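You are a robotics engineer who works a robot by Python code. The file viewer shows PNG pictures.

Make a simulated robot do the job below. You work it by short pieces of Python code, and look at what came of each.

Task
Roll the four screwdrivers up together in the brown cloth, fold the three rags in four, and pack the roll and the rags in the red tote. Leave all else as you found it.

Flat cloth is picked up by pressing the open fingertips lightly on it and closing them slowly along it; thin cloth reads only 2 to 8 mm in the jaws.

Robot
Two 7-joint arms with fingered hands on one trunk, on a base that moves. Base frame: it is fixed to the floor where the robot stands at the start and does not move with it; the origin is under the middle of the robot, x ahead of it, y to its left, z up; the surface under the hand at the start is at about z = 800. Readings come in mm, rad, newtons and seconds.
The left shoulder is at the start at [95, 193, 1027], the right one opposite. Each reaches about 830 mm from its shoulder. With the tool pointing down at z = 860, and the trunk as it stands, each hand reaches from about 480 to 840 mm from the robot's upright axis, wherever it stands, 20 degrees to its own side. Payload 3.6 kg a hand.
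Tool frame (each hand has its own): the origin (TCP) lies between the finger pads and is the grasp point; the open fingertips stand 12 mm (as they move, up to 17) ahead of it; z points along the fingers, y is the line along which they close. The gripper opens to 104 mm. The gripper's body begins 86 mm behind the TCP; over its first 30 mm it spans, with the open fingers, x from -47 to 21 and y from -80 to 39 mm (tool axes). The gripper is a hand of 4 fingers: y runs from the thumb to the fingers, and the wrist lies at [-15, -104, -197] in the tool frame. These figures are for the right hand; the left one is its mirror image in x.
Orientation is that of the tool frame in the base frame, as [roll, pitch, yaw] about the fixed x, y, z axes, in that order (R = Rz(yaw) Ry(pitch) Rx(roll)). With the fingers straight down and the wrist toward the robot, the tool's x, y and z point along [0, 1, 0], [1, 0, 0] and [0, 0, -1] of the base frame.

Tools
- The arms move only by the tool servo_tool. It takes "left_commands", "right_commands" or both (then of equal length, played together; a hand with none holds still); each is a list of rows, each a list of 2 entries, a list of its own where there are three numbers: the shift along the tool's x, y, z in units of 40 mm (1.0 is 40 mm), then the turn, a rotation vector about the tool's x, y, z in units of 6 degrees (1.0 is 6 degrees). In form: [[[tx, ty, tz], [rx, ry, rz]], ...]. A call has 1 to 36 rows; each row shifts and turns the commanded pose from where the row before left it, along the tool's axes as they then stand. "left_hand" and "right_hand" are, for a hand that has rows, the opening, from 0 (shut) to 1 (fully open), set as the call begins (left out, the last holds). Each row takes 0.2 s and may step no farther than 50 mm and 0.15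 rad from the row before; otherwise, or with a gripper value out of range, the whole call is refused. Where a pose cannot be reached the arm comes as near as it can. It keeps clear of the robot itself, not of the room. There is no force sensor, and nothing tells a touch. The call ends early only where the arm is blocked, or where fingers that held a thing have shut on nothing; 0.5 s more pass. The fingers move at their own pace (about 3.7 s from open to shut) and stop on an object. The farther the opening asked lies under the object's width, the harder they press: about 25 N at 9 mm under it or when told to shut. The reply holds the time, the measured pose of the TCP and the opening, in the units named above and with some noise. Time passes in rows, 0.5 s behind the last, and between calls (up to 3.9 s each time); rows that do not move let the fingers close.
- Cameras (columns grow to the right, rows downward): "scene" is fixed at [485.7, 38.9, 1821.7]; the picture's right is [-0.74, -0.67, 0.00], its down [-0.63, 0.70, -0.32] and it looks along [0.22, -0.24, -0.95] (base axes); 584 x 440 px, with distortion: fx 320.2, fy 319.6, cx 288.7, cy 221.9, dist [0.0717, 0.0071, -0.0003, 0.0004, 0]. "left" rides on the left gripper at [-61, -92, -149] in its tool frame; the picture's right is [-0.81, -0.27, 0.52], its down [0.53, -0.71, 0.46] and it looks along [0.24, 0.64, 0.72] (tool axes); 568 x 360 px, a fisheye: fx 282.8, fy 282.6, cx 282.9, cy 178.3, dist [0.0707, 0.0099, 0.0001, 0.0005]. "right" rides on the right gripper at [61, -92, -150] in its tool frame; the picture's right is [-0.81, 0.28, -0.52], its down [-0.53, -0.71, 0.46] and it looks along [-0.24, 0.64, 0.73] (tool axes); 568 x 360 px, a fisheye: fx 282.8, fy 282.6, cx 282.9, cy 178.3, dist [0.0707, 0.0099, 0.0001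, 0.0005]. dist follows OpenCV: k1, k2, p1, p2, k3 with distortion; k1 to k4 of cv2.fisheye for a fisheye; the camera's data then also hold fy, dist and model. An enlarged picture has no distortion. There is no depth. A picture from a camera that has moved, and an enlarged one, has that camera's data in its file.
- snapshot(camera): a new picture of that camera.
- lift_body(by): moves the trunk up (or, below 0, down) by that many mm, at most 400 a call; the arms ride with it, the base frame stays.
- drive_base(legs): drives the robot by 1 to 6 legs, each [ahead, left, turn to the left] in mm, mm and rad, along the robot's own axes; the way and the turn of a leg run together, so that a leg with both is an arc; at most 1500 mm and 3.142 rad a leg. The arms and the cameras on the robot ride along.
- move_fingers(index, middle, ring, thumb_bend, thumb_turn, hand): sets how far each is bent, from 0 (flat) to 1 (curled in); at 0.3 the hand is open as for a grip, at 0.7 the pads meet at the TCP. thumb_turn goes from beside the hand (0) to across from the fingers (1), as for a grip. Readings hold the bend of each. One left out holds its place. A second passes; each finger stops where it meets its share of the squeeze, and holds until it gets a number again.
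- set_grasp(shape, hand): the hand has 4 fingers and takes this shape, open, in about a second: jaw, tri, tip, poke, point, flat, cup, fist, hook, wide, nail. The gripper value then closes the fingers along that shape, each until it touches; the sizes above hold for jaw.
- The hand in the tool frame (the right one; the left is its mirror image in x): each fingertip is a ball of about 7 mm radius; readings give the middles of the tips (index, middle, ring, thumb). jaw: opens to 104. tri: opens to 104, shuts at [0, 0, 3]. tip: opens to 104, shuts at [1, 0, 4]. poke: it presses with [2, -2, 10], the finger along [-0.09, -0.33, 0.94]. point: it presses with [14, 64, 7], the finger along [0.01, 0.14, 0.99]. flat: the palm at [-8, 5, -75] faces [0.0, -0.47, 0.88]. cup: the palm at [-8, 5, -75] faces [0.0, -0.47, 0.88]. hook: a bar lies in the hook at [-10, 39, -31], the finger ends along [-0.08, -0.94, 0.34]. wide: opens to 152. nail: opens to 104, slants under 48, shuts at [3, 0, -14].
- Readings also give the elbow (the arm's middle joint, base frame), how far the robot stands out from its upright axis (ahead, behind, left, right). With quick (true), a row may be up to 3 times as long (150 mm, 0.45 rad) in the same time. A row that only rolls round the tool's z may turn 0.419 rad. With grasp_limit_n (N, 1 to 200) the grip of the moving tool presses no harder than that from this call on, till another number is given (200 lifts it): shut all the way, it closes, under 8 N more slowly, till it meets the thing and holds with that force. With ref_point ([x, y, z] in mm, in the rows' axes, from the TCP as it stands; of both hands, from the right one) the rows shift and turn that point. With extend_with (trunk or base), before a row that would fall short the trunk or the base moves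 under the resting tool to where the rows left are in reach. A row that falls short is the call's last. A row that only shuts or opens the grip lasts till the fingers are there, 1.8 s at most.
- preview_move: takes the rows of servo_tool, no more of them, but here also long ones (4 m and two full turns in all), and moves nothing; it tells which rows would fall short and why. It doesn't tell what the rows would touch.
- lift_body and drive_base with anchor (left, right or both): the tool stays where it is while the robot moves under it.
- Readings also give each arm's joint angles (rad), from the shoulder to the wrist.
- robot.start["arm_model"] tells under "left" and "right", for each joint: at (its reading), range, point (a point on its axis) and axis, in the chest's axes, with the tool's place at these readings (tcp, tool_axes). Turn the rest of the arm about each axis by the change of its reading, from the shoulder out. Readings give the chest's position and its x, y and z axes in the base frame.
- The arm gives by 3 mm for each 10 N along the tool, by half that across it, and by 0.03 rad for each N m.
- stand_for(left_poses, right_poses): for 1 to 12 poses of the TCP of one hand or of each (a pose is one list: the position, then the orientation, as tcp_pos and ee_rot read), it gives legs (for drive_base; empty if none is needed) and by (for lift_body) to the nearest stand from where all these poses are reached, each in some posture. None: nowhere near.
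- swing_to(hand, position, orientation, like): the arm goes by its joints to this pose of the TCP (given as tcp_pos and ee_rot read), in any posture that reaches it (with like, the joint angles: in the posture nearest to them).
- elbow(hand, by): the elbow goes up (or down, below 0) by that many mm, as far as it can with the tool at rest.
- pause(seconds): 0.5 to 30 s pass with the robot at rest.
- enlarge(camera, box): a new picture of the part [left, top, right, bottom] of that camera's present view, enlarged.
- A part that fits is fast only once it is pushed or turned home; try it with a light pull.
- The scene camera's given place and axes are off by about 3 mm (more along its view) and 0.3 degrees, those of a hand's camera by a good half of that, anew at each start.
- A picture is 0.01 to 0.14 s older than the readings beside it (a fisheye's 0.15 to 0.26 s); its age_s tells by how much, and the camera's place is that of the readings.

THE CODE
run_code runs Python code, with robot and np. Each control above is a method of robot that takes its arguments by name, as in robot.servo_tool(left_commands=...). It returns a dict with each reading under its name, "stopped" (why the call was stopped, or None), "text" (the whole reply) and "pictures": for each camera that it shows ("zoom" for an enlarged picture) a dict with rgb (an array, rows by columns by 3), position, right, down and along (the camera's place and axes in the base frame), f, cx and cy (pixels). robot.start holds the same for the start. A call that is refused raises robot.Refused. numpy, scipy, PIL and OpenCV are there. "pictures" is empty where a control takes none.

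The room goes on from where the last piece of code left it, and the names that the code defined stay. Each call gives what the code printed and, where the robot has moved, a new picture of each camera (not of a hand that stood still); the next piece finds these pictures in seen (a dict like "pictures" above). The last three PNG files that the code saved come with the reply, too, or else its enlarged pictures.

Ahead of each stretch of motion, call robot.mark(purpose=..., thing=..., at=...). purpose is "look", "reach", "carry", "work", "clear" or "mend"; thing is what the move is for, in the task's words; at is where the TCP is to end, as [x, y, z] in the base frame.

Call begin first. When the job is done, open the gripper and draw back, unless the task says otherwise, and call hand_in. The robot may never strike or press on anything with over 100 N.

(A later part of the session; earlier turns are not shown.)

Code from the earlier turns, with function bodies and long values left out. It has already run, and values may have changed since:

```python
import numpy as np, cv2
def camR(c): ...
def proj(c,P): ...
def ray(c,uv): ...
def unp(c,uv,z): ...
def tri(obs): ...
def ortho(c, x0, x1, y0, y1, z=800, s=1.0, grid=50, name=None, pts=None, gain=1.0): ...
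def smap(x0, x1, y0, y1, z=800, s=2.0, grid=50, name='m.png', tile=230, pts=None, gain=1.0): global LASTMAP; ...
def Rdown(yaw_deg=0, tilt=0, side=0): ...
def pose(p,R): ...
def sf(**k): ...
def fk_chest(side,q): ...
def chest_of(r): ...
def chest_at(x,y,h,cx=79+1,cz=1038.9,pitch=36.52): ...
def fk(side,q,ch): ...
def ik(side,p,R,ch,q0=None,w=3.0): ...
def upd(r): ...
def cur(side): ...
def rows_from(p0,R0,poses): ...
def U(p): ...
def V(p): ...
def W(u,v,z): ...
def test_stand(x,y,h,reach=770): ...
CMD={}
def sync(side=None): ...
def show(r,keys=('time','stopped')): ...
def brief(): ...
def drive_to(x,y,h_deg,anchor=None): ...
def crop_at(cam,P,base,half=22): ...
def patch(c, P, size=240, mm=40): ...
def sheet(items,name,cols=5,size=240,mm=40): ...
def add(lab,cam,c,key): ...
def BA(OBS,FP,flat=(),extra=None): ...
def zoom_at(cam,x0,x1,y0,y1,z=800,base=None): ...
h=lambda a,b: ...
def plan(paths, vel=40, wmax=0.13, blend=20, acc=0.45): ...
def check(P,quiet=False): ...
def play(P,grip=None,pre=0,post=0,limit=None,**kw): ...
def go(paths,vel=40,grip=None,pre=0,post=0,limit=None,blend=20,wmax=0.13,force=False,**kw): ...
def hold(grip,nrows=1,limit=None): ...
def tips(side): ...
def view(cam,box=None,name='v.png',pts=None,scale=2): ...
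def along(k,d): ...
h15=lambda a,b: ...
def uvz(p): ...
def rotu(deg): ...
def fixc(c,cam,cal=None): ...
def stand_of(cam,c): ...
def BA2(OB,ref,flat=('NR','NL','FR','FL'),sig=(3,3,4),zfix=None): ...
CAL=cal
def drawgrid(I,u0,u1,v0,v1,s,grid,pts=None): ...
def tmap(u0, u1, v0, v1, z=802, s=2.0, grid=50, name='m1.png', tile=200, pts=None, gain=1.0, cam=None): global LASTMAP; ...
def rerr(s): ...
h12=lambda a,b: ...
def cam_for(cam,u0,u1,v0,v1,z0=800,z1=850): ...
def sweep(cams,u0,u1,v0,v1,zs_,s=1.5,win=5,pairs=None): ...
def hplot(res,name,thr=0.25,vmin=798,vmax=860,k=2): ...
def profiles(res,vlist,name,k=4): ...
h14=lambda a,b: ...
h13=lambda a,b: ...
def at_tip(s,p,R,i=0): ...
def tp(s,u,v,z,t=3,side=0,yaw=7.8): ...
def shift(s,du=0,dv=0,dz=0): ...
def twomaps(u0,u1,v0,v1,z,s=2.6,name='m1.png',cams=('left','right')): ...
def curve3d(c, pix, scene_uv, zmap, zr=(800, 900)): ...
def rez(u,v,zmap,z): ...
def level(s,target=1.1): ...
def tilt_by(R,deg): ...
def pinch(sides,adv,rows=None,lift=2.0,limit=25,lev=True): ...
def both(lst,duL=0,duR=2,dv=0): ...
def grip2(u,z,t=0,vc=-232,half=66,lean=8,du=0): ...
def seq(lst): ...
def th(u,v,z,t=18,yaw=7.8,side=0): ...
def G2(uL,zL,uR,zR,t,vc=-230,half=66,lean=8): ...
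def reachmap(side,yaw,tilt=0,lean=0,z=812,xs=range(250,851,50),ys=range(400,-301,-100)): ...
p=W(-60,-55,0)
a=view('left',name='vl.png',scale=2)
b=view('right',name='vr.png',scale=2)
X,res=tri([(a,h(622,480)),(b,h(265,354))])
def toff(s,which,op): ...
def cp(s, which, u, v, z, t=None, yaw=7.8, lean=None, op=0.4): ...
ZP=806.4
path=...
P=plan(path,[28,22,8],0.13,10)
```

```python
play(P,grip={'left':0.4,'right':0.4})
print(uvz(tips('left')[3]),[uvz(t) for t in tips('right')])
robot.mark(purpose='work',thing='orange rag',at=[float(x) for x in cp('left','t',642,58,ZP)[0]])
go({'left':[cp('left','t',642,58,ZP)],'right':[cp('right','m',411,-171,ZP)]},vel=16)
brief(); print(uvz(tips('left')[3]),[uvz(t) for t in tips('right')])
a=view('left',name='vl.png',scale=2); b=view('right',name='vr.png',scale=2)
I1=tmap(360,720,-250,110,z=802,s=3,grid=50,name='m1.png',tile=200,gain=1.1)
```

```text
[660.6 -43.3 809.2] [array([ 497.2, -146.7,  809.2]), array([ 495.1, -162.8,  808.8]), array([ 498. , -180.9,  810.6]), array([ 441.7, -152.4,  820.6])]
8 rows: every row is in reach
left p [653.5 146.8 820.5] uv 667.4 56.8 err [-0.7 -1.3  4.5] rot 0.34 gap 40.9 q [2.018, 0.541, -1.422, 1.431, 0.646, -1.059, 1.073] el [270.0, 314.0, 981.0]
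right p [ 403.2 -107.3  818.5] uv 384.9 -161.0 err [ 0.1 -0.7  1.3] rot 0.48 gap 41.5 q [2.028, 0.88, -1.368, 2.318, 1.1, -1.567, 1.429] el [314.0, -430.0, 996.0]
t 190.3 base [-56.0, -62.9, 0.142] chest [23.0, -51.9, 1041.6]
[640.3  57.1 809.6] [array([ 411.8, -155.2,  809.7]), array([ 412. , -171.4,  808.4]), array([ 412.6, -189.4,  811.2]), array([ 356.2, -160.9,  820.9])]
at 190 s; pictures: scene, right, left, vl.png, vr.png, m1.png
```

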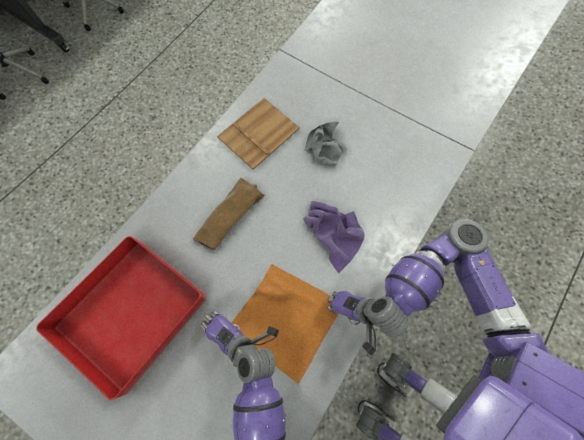

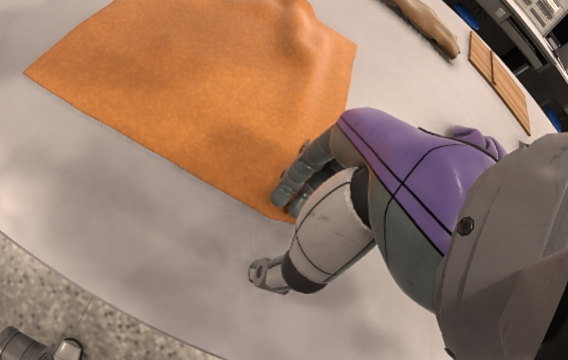

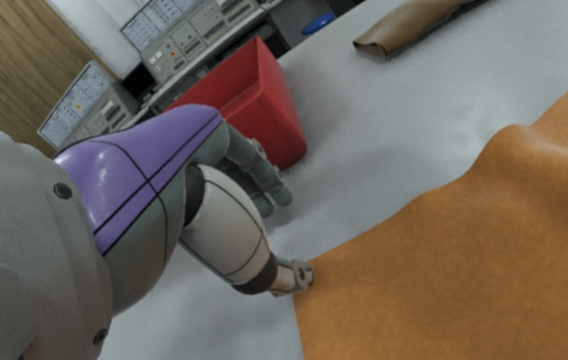

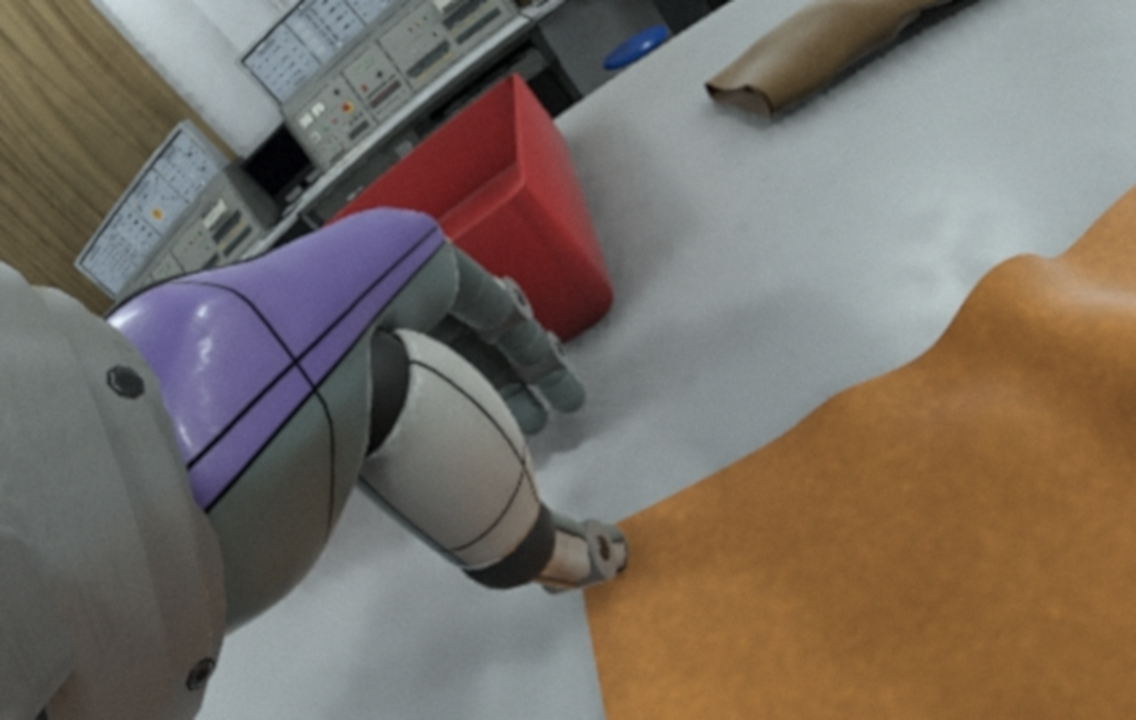

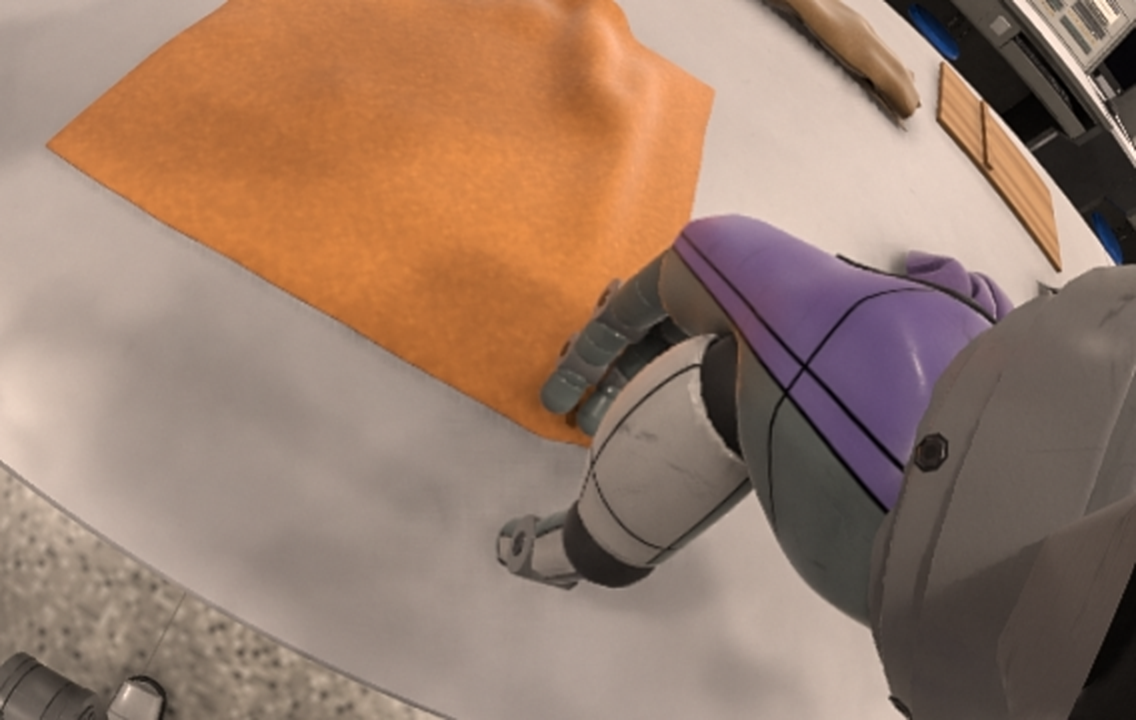

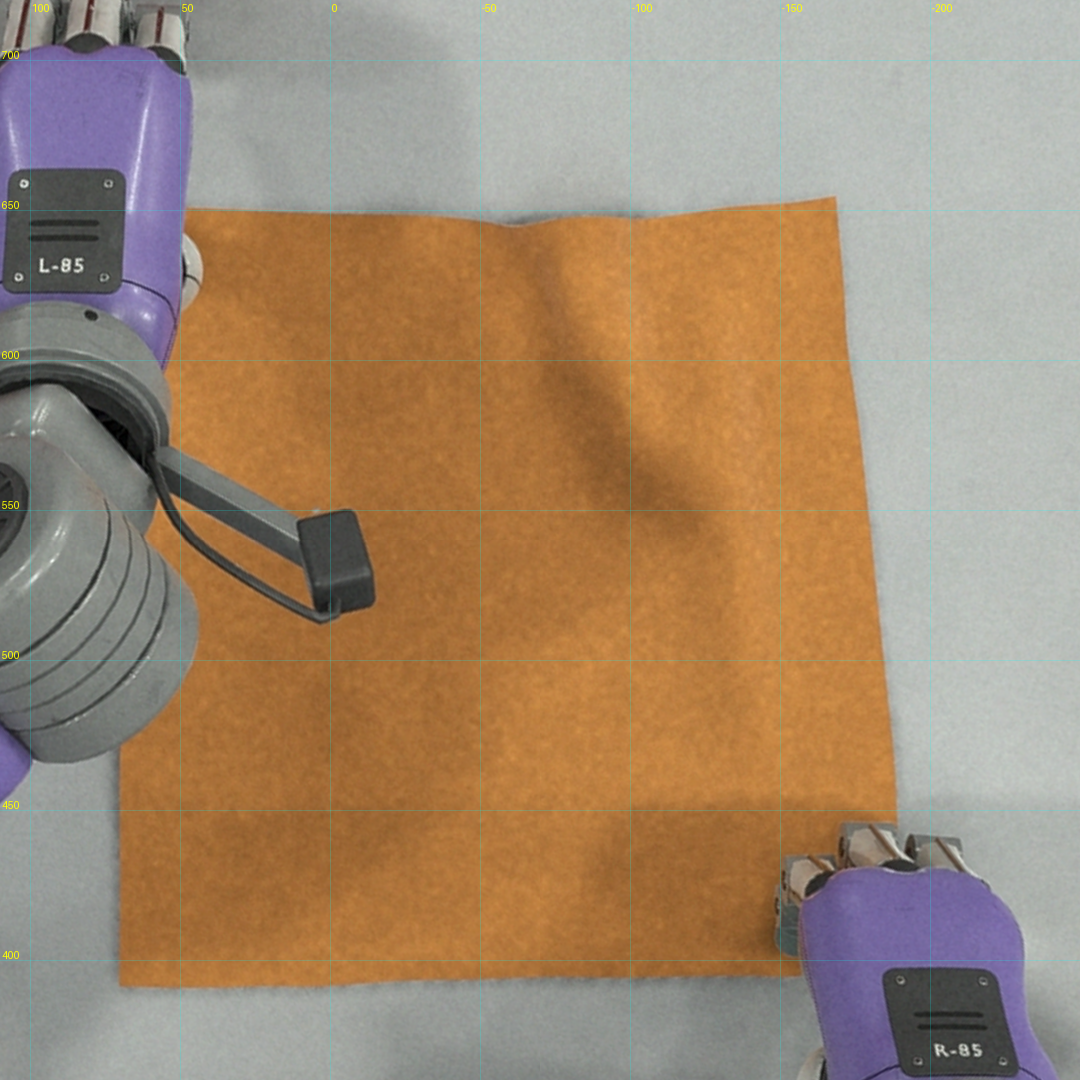

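```python
robot.mark(purpose='reach',thing='orange rag',at=[float(x) for x in W(521.3,50,809.6)])
RL=Rdown(7.8,-1); RR=Rdown(12.0,-1)
path={'left':[(W(660,57,842),Rdown(7.8,13)),(W(524,50,838),RL),(W(521.3,50,818),RL),(W(521.3,50,810.2),RL)],
      'right':[(W(392,-161,842),Rdown(8,-10,3)),(W(520,-160.4,838),RR),(W(523,-160.4,818),RR),(W(523,-160.4,810.2),RR)]}
go(path,vel=[25,36,20,8],blend=14,grip={'left':0.37,'right':0.37})
brief()
for s in('left','right'): print(s,[uvz(t) for t in tips(s)],level(s))
a=view('left',name='vl.png',scale=2); b=view('right',name='vr.png',scale=2)
I1=tmap(360,720,-250,110,z=802,s=3,grid=50,name='m1.png',tile=200,gain=1.1)
```

```text
8 rows: every row is in reach
left p [509.4 120.3 813.2] uv 521.0 50.1 err [-0.3  0.   3. ] rot 0.53 gap 35.7 q [2.032, 0.709, -1.41, 1.913, 0.869, -1.422, 1.208] el [238.0, 356.0, 989.0]
right p [540.3 -87.7 812.5] uv 523.4 -160.2 err [0.4 0.2 2.3] rot 0.32 gap 39.7 q [2.032, 0.737, -1.41, 1.904, 0.901, -1.356, 1.121] el [338.0, -392.0, 990.0]
t 192.5 base [-56.0, -62.9, 0.142] chest [23.3, -51.8, 1040.8]
left [array([547. ,  44.9, 808.6]), array([546.8,  60.4, 809. ]), array([547.5,  77.6, 813. ]), array([493.2,  50.3, 810. ])] 0.39794715031185063
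right [array([ 547.7, -151.9,  808.9]), array([ 550.1, -169.2,  809.7]), array([ 552.3, -185.9,  811.7]), array([ 495.9, -162.1,  809.7])] -0.27324298049812856
at 193 s; pictures: scene, right, left, vl.png, vr.png, m1.png
```

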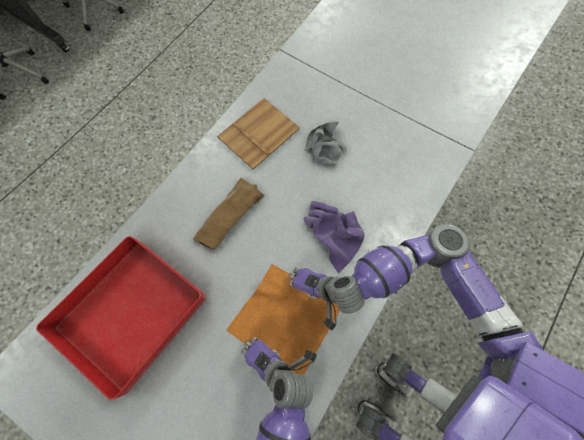

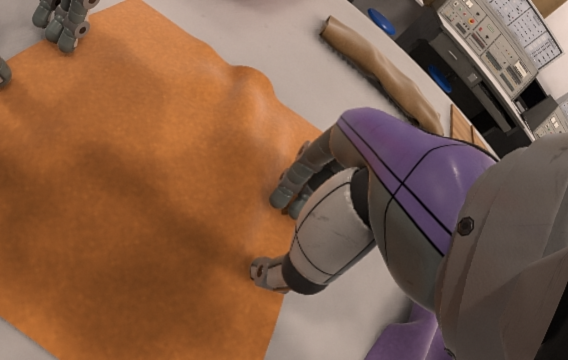

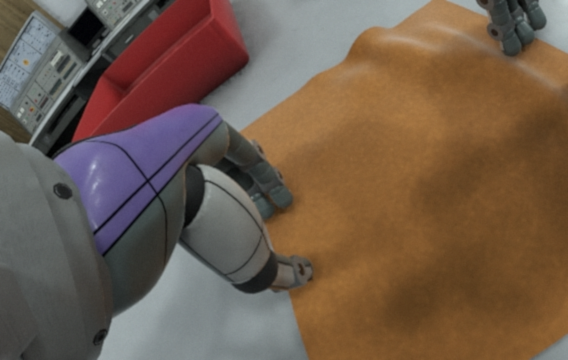

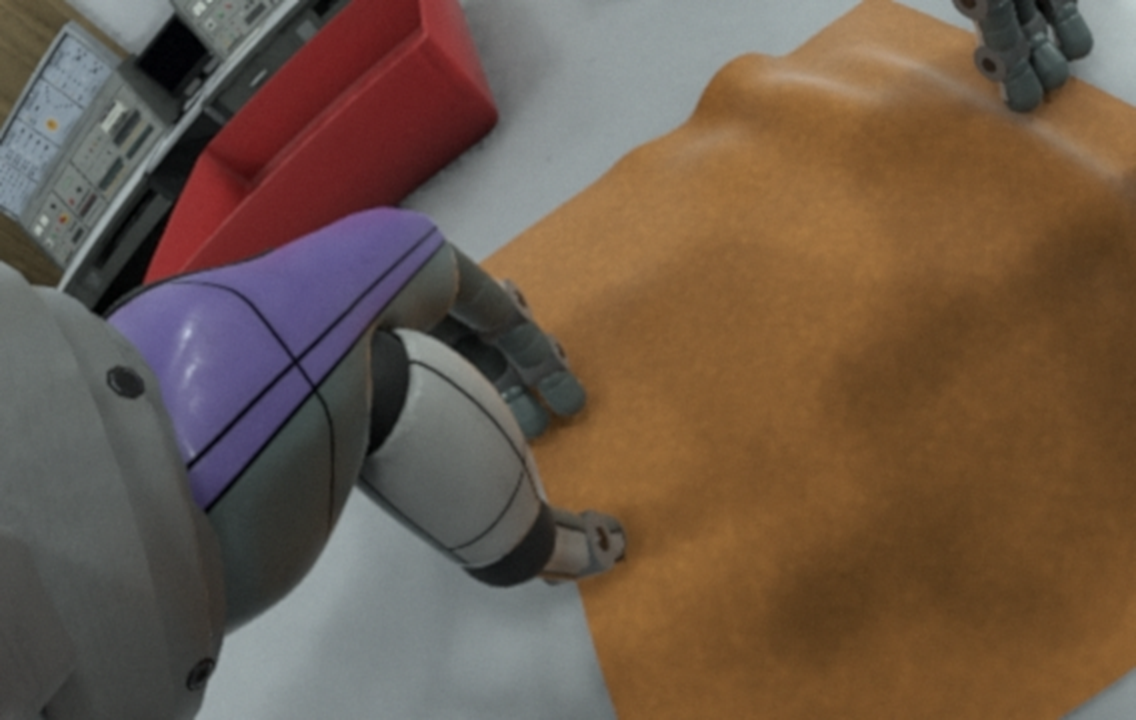

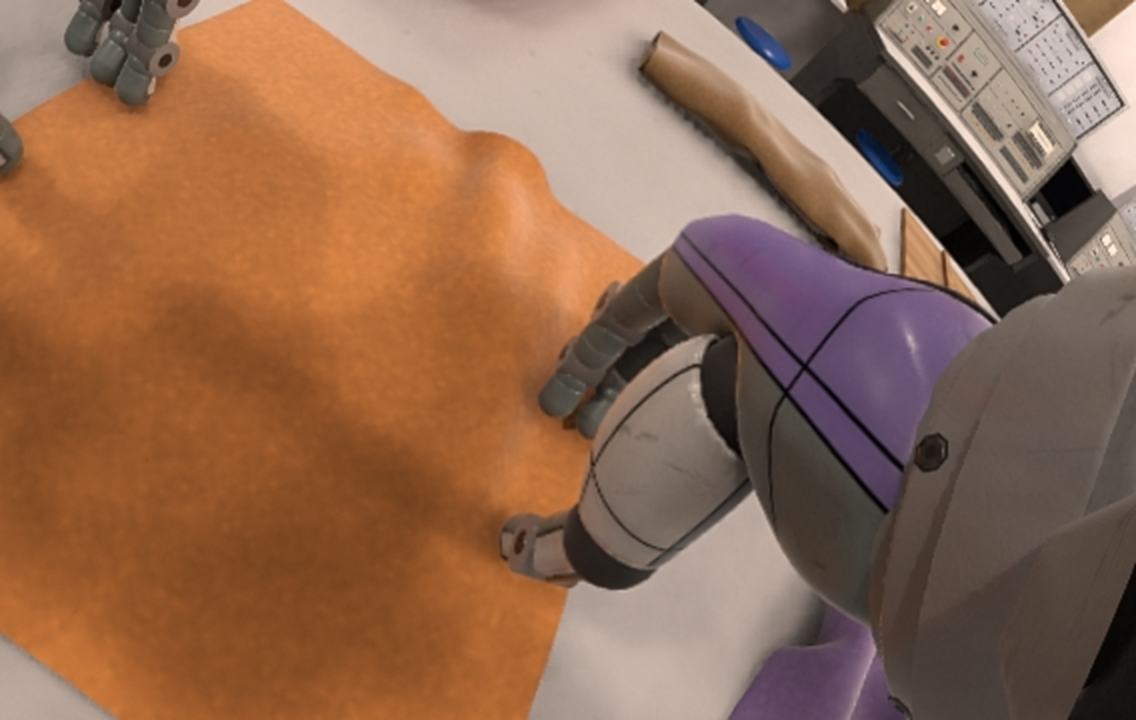

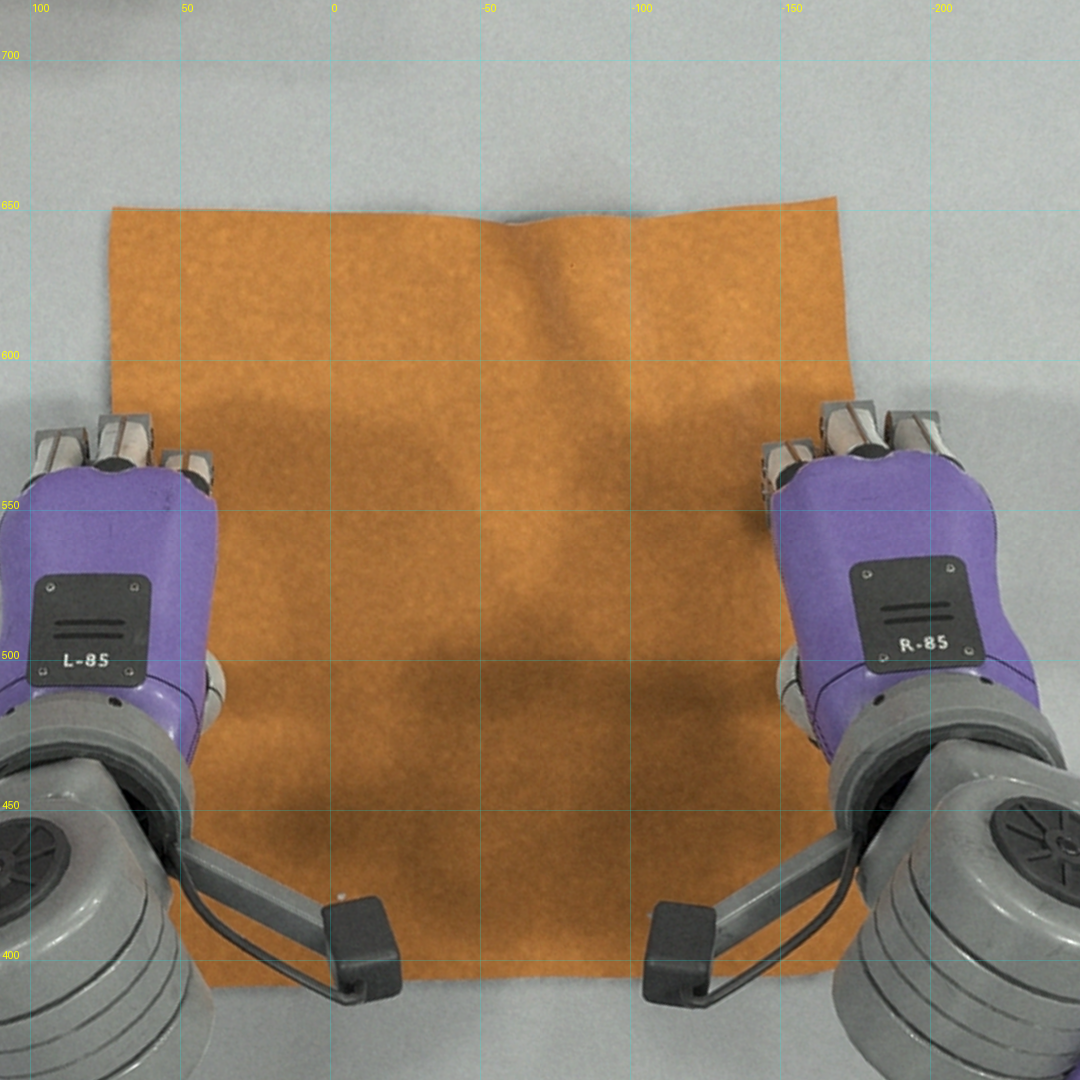

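```python
robot.mark(purpose='work',thing='orange rag',at=[float(x) for x in W(513,-23,815)])
pinch(['left','right'],0,limit=18); brief()
a=view('left',name='vl.png',scale=2); b=view('right',name='vr.png',scale=2)
I1=tmap(360,720,-250,110,z=802,s=3,grid=50,name='m1.png',tile=200,gain=1.1)
```

```text
left bend [0.69, 0.71, 0.72, 0.7, 1.0] [[-6.8, 4.9, 5.0], [10.2, 3.6, 4.4], [28.6, -1.6, 1.2], [0.2, -7.3, 2.9]] ([-0.11, 0.11, -0.12], [-0.9, -0.3, 1.1])
right bend [0.69, 0.71, 0.72, 0.7, 1.0] [[2.5, 2.9, 4.5], [-10.3, 2.9, 4.1], [-28.4, -0.4, 0.3], [-2.6, -3.8, 2.9]] ([-0.27, -0.0, -0.22], [-0.3, 0.4, 0.9])
left p [508.8 120.  813.3] uv 520.4 49.8 err [-0.9 -0.3  1.1] rot 0.2 gap 0.0 q [2.032, 0.709, -1.408, 1.918, 0.867, -1.424, 1.21] el [238.0, 356.0, 989.0]
right p [539.6 -87.5 813.1] uv 522.7 -159.9 err [-0.3  0.4  0.9] rot 0.34 gap 0.0 q [2.035, 0.735, -1.408, 1.906, 0.906, -1.363, 1.119] el [338.0, -392.0, 991.0]
t 195.0 base [-56.0, -62.9, 0.142] chest [23.7, -51.6, 1040.6]
at 195 s; pictures: scene, right, left, vl.png, vr.png, m1.png
```

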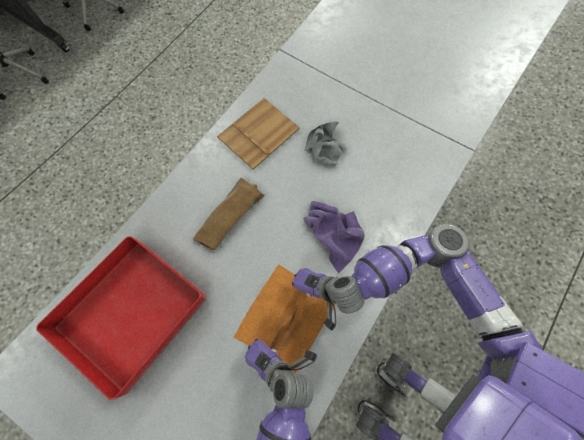

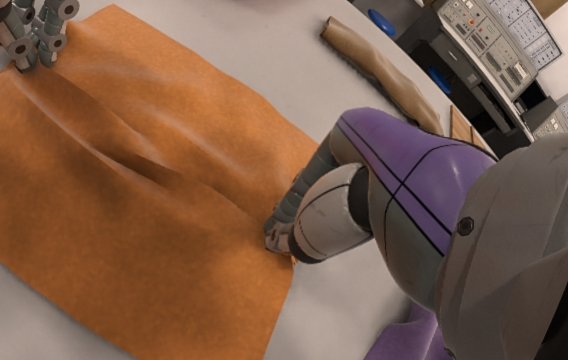

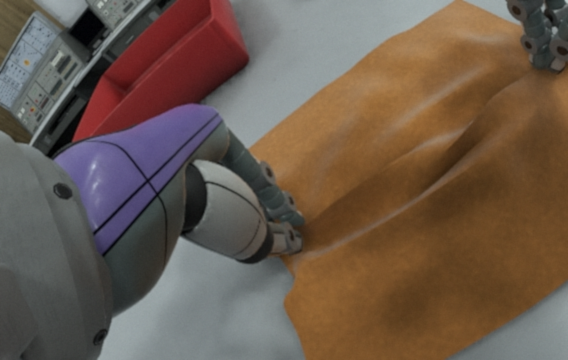

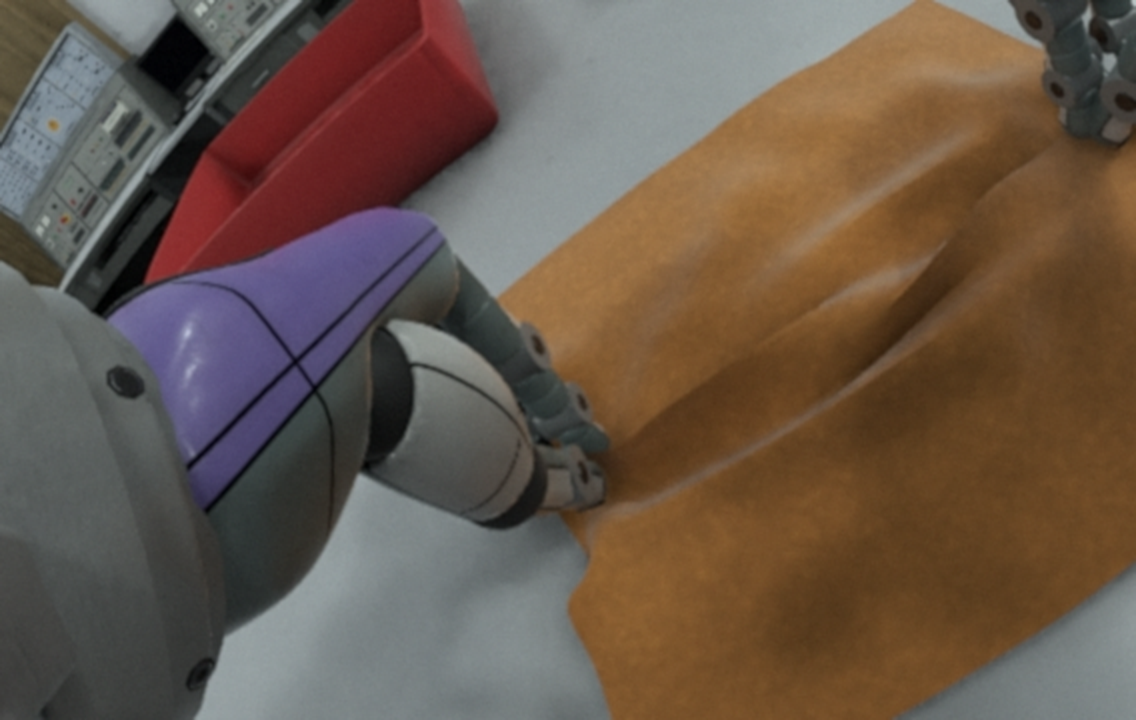

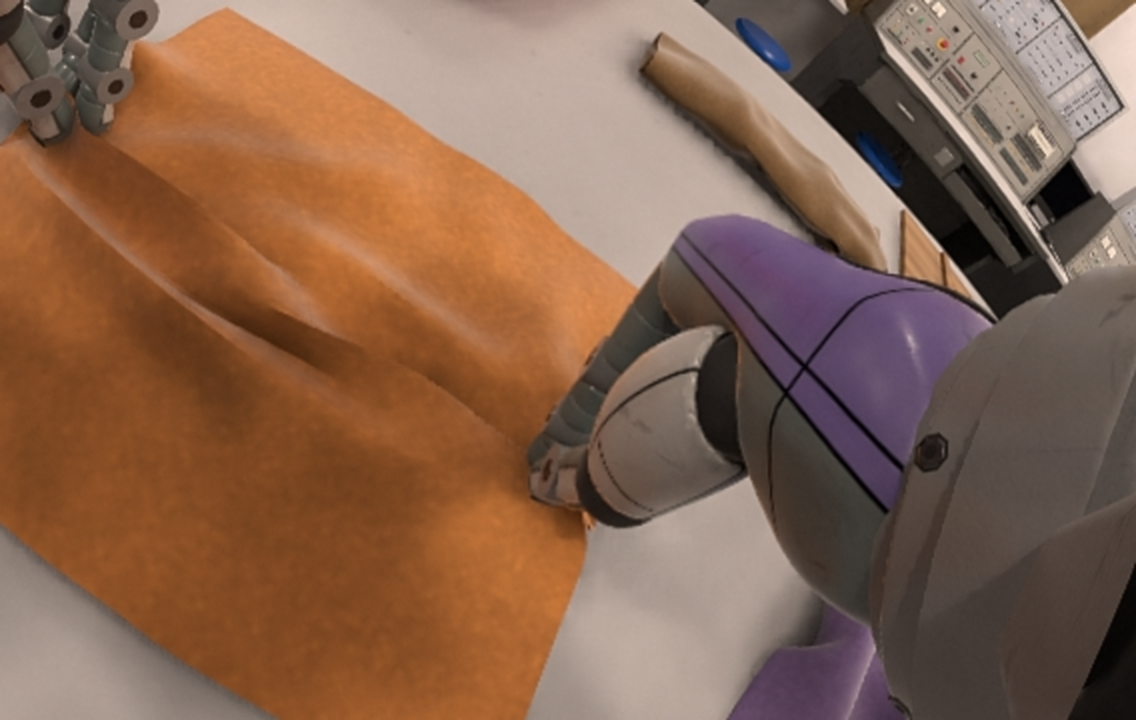

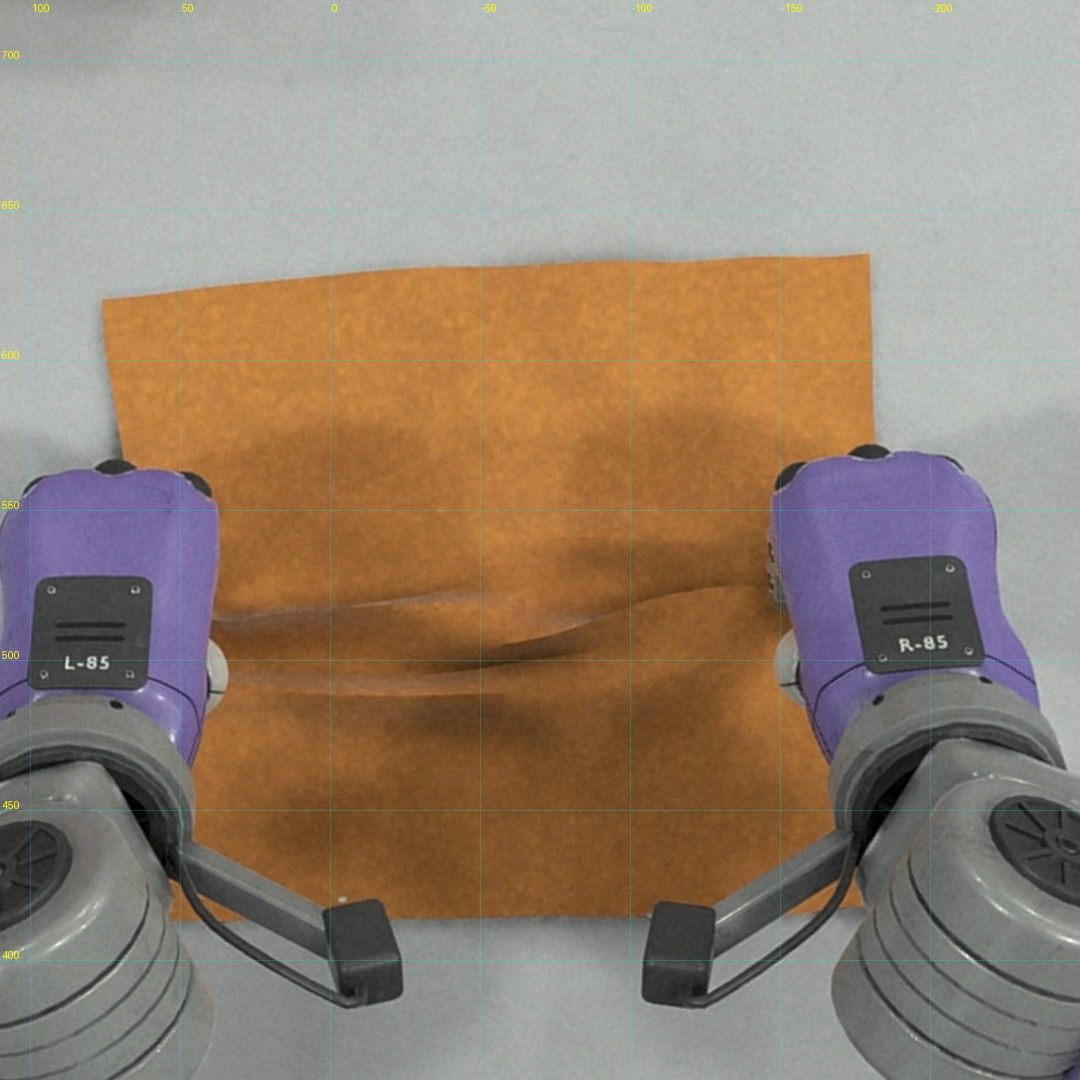

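```python
b1=view('right',[0,0,110,110],name='vr.png',scale=1.6)
a1=view('left',[480,0,568,100],name='vl.png',scale=1.6)
a2=view('left',[240,180,360,300],name='vl2.png',scale=1.6)
```

```text
at 195 s; pictures: vr.png, vl.png, vl2.png
```

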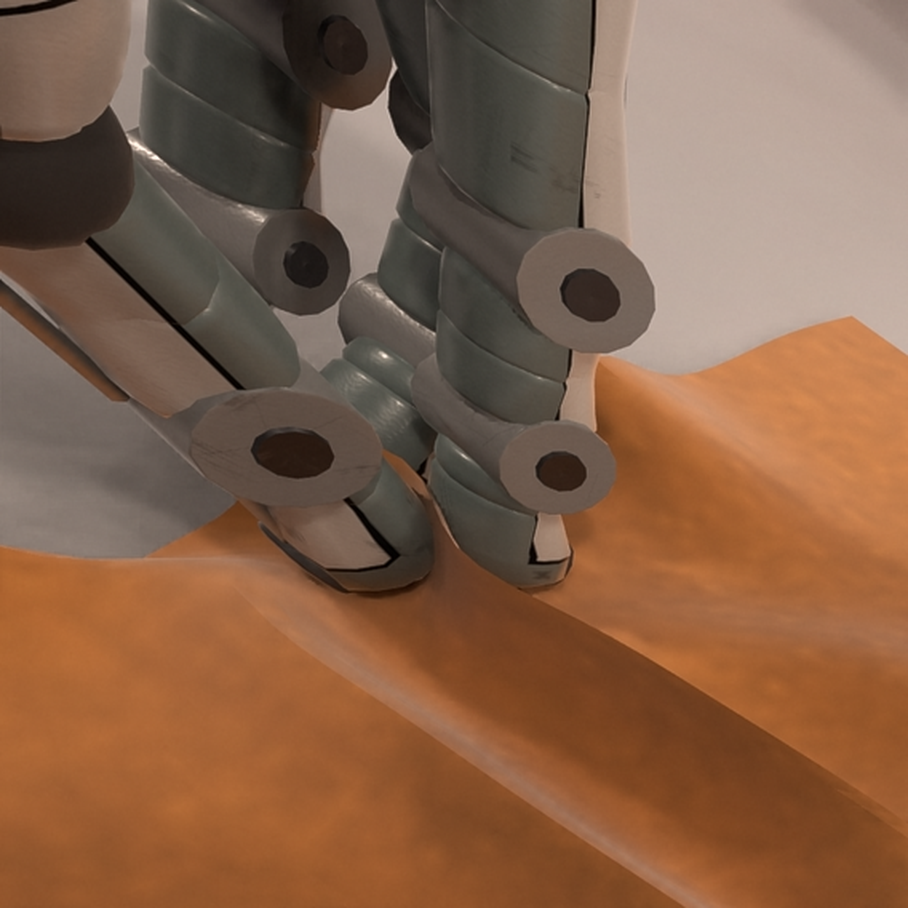

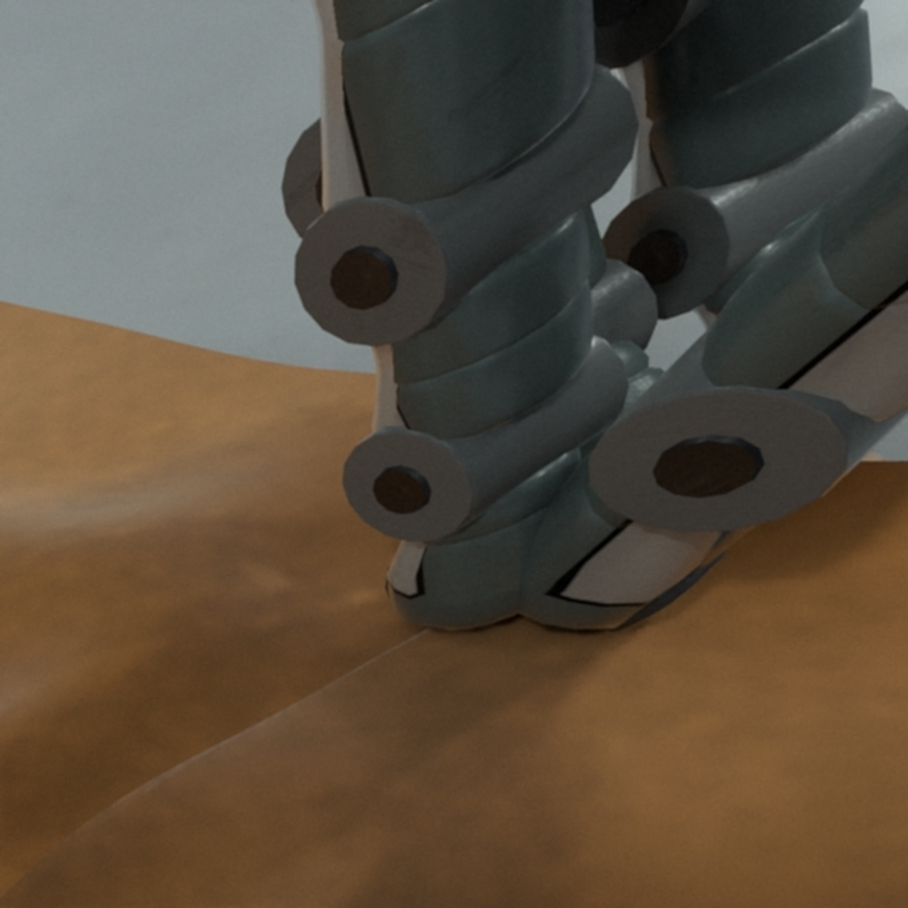

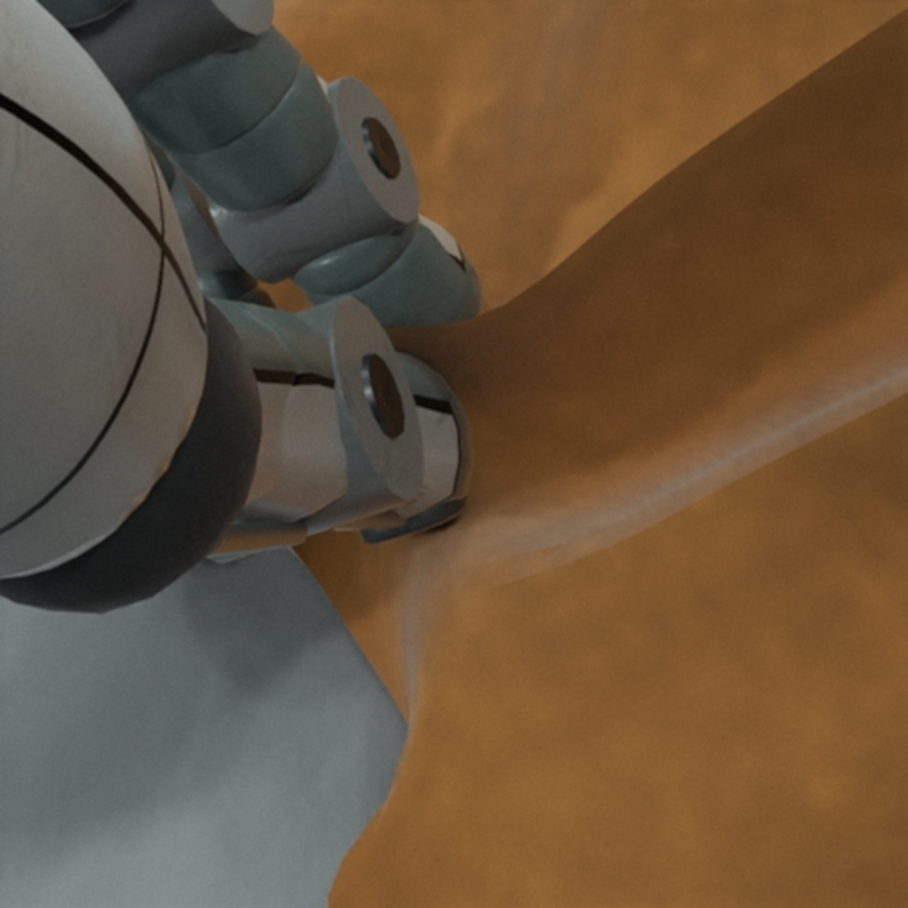

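```python
robot.mark(purpose='mend',thing='orange rag',at=[float(x) for x in W(521.3,50,810.2)])
RL=CMD['left'][1]; RR=CMD['right'][1]
def Z(zs,uL=521.3,vL=50,uR=523,vR=-160.4): return {'left':[(W(uL,vL,z),RL) for z in zs],'right':[(W(uR,vR,z),RR) for z in zs]}
play(Z([810.8]*7+[812,816,818,818,818]),grip={'left':0.68,'right':0.68})
brief()
for s in('left','right'): print(s,[uvz(t) for t in tips(s)],level(s))
a=view('left',name='vl.png',scale=2); b=view('right',name='vr.png',scale=2)
I1=tmap(360,720,-250,110,z=802,s=3,grid=50,name='m1.png',tile=200,gain=1.1)
```

```text
left p [508.8 120.3 818.2] uv 520.4 50.1 err [-0.9  0.   0.2] rot 0.24 gap 69.9 q [2.039, 0.71, -1.401, 1.92, 0.878, -1.433, 1.206] el [238.0, 356.0, 991.0]
right p [540.1 -87.9 817.6] uv 523.2 -160.4 err [ 0.2  0.  -0.4] rot 0.18 gap 70.2 q [2.042, 0.735, -1.401, 1.904, 0.918, -1.374, 1.112] el [339.0, -392.0, 992.0]
t 198.0 base [-56.0, -62.9, 0.142] chest [24.1, -51.7, 1040.6]
left [array([561.7,  44.3, 813.7]), array([563.1,  61.4, 813.8]), array([562.1,  77.3, 818.2]), array([477.9,  50.3, 815.6])] 0.4963555993113119
right [array([ 565. , -151.9,  812.4]), array([ 566.6, -168. ,  812.6]), array([ 568.5, -184.6,  817.5]), array([ 480.5, -163.9,  815.2])] 1.186851047254358
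at 198 s; pictures: scene, right, left, vl.png, vr.png, m1.png
```

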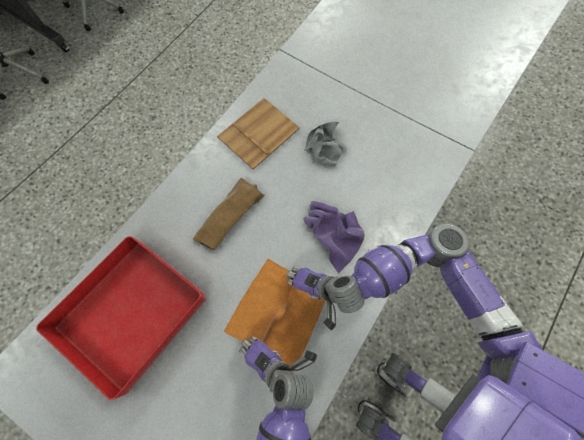

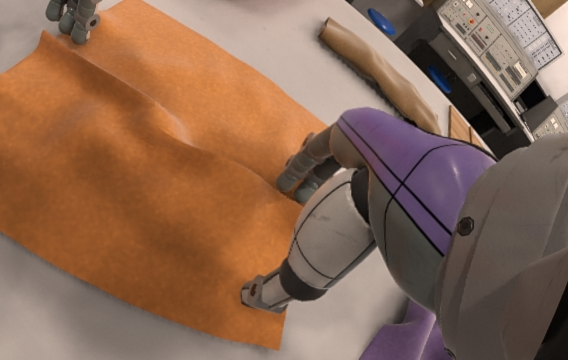

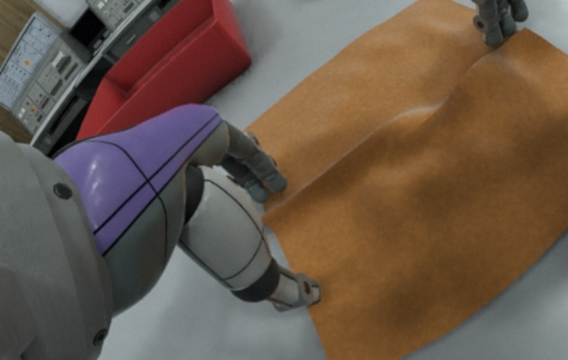

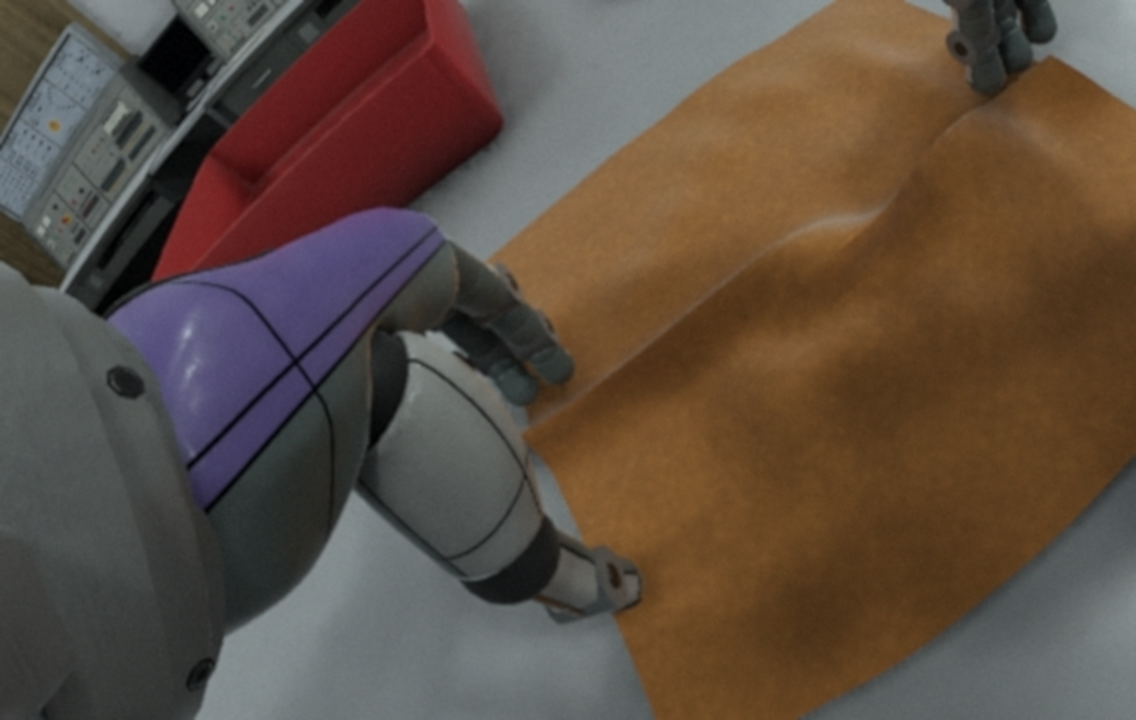

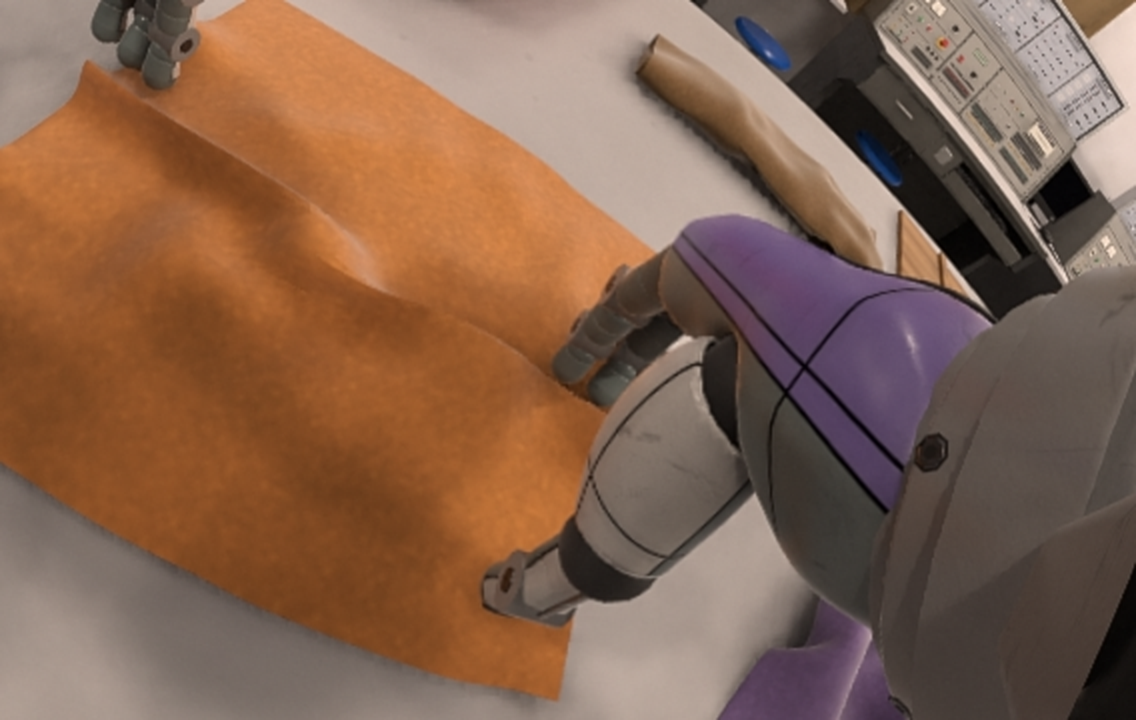

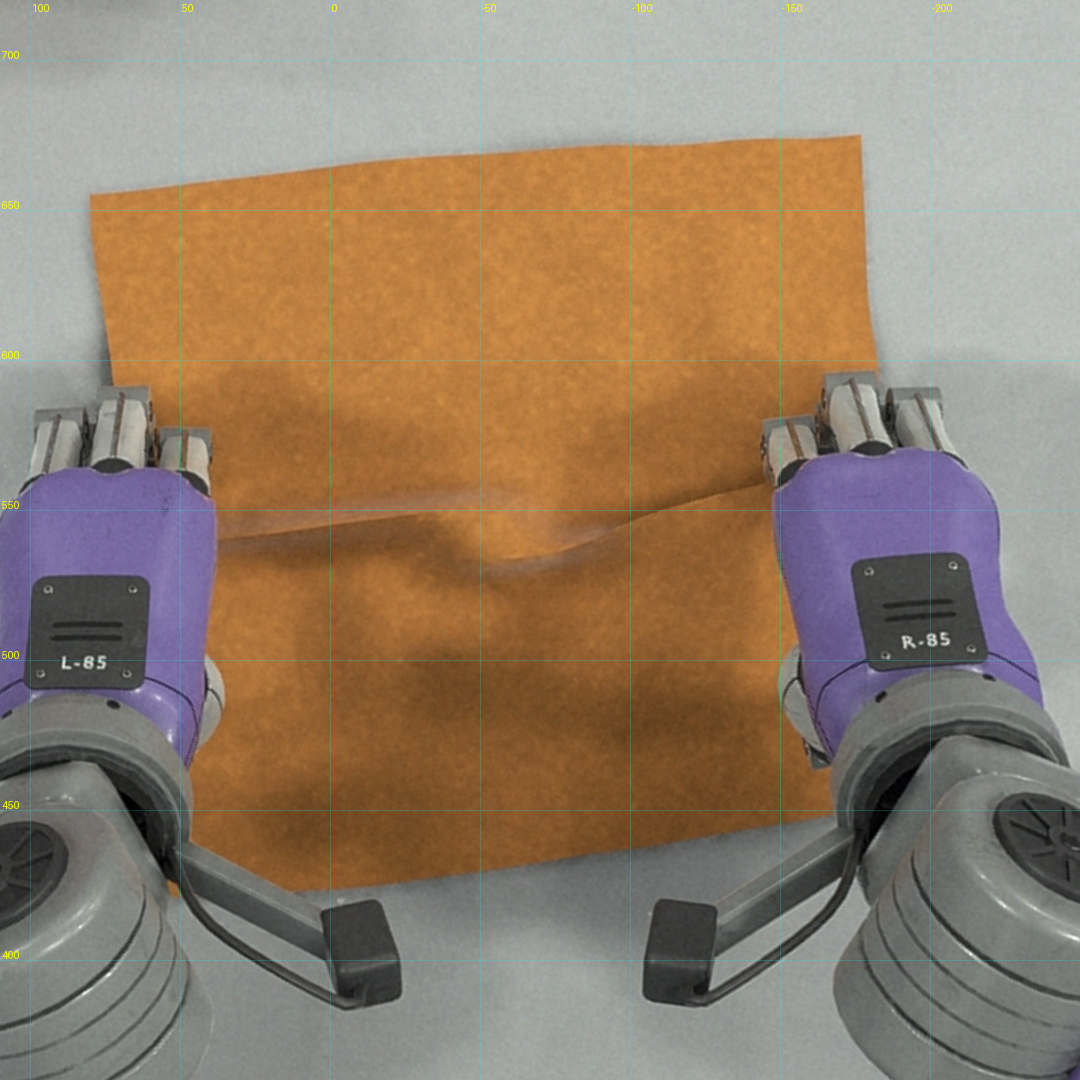

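```python
for nm,c,px in [('C',b,(560,700)),('Redge',b,(571,620)),('A',b,(262,-3)),('Ledge',a,(612,612)),('Ledge2',a,(655,718)),('Lridge',a,(523,432)),('nearL',a,(805,718))]:
    print(nm,uvz(unp(c,h(*px),801.5)))
X,res=tri([(a,h(523,432)),(b,h(87,60))]); print('left ridge top',uvz(X),res)
I2=tmap(400,700,-220,110,z=801.5,s=3,grid=50,name='m2.png',cam=a,gain=1.3)
I3=tmap(400,700,-220,110,z=801.5,s=3,grid=50,name='m3.png',cam=b,gain=1.0)
```

```text
C [ 460.8 -201.7  801.5]
Redge [ 486.9 -194.8  801.5]
A [653.   77.  801.5]
Ledge [474.9  62.3 801.5]
Ledge2 [439.4  60.3 801.5]
Lridge [554.7  74.3 801.5]
nearL [423.7  19.9 801.5]
left ridge top [542.4  65.9 818.2] [0.2, 0.2]
at 198 s; pictures: m2.png, m3.png
```

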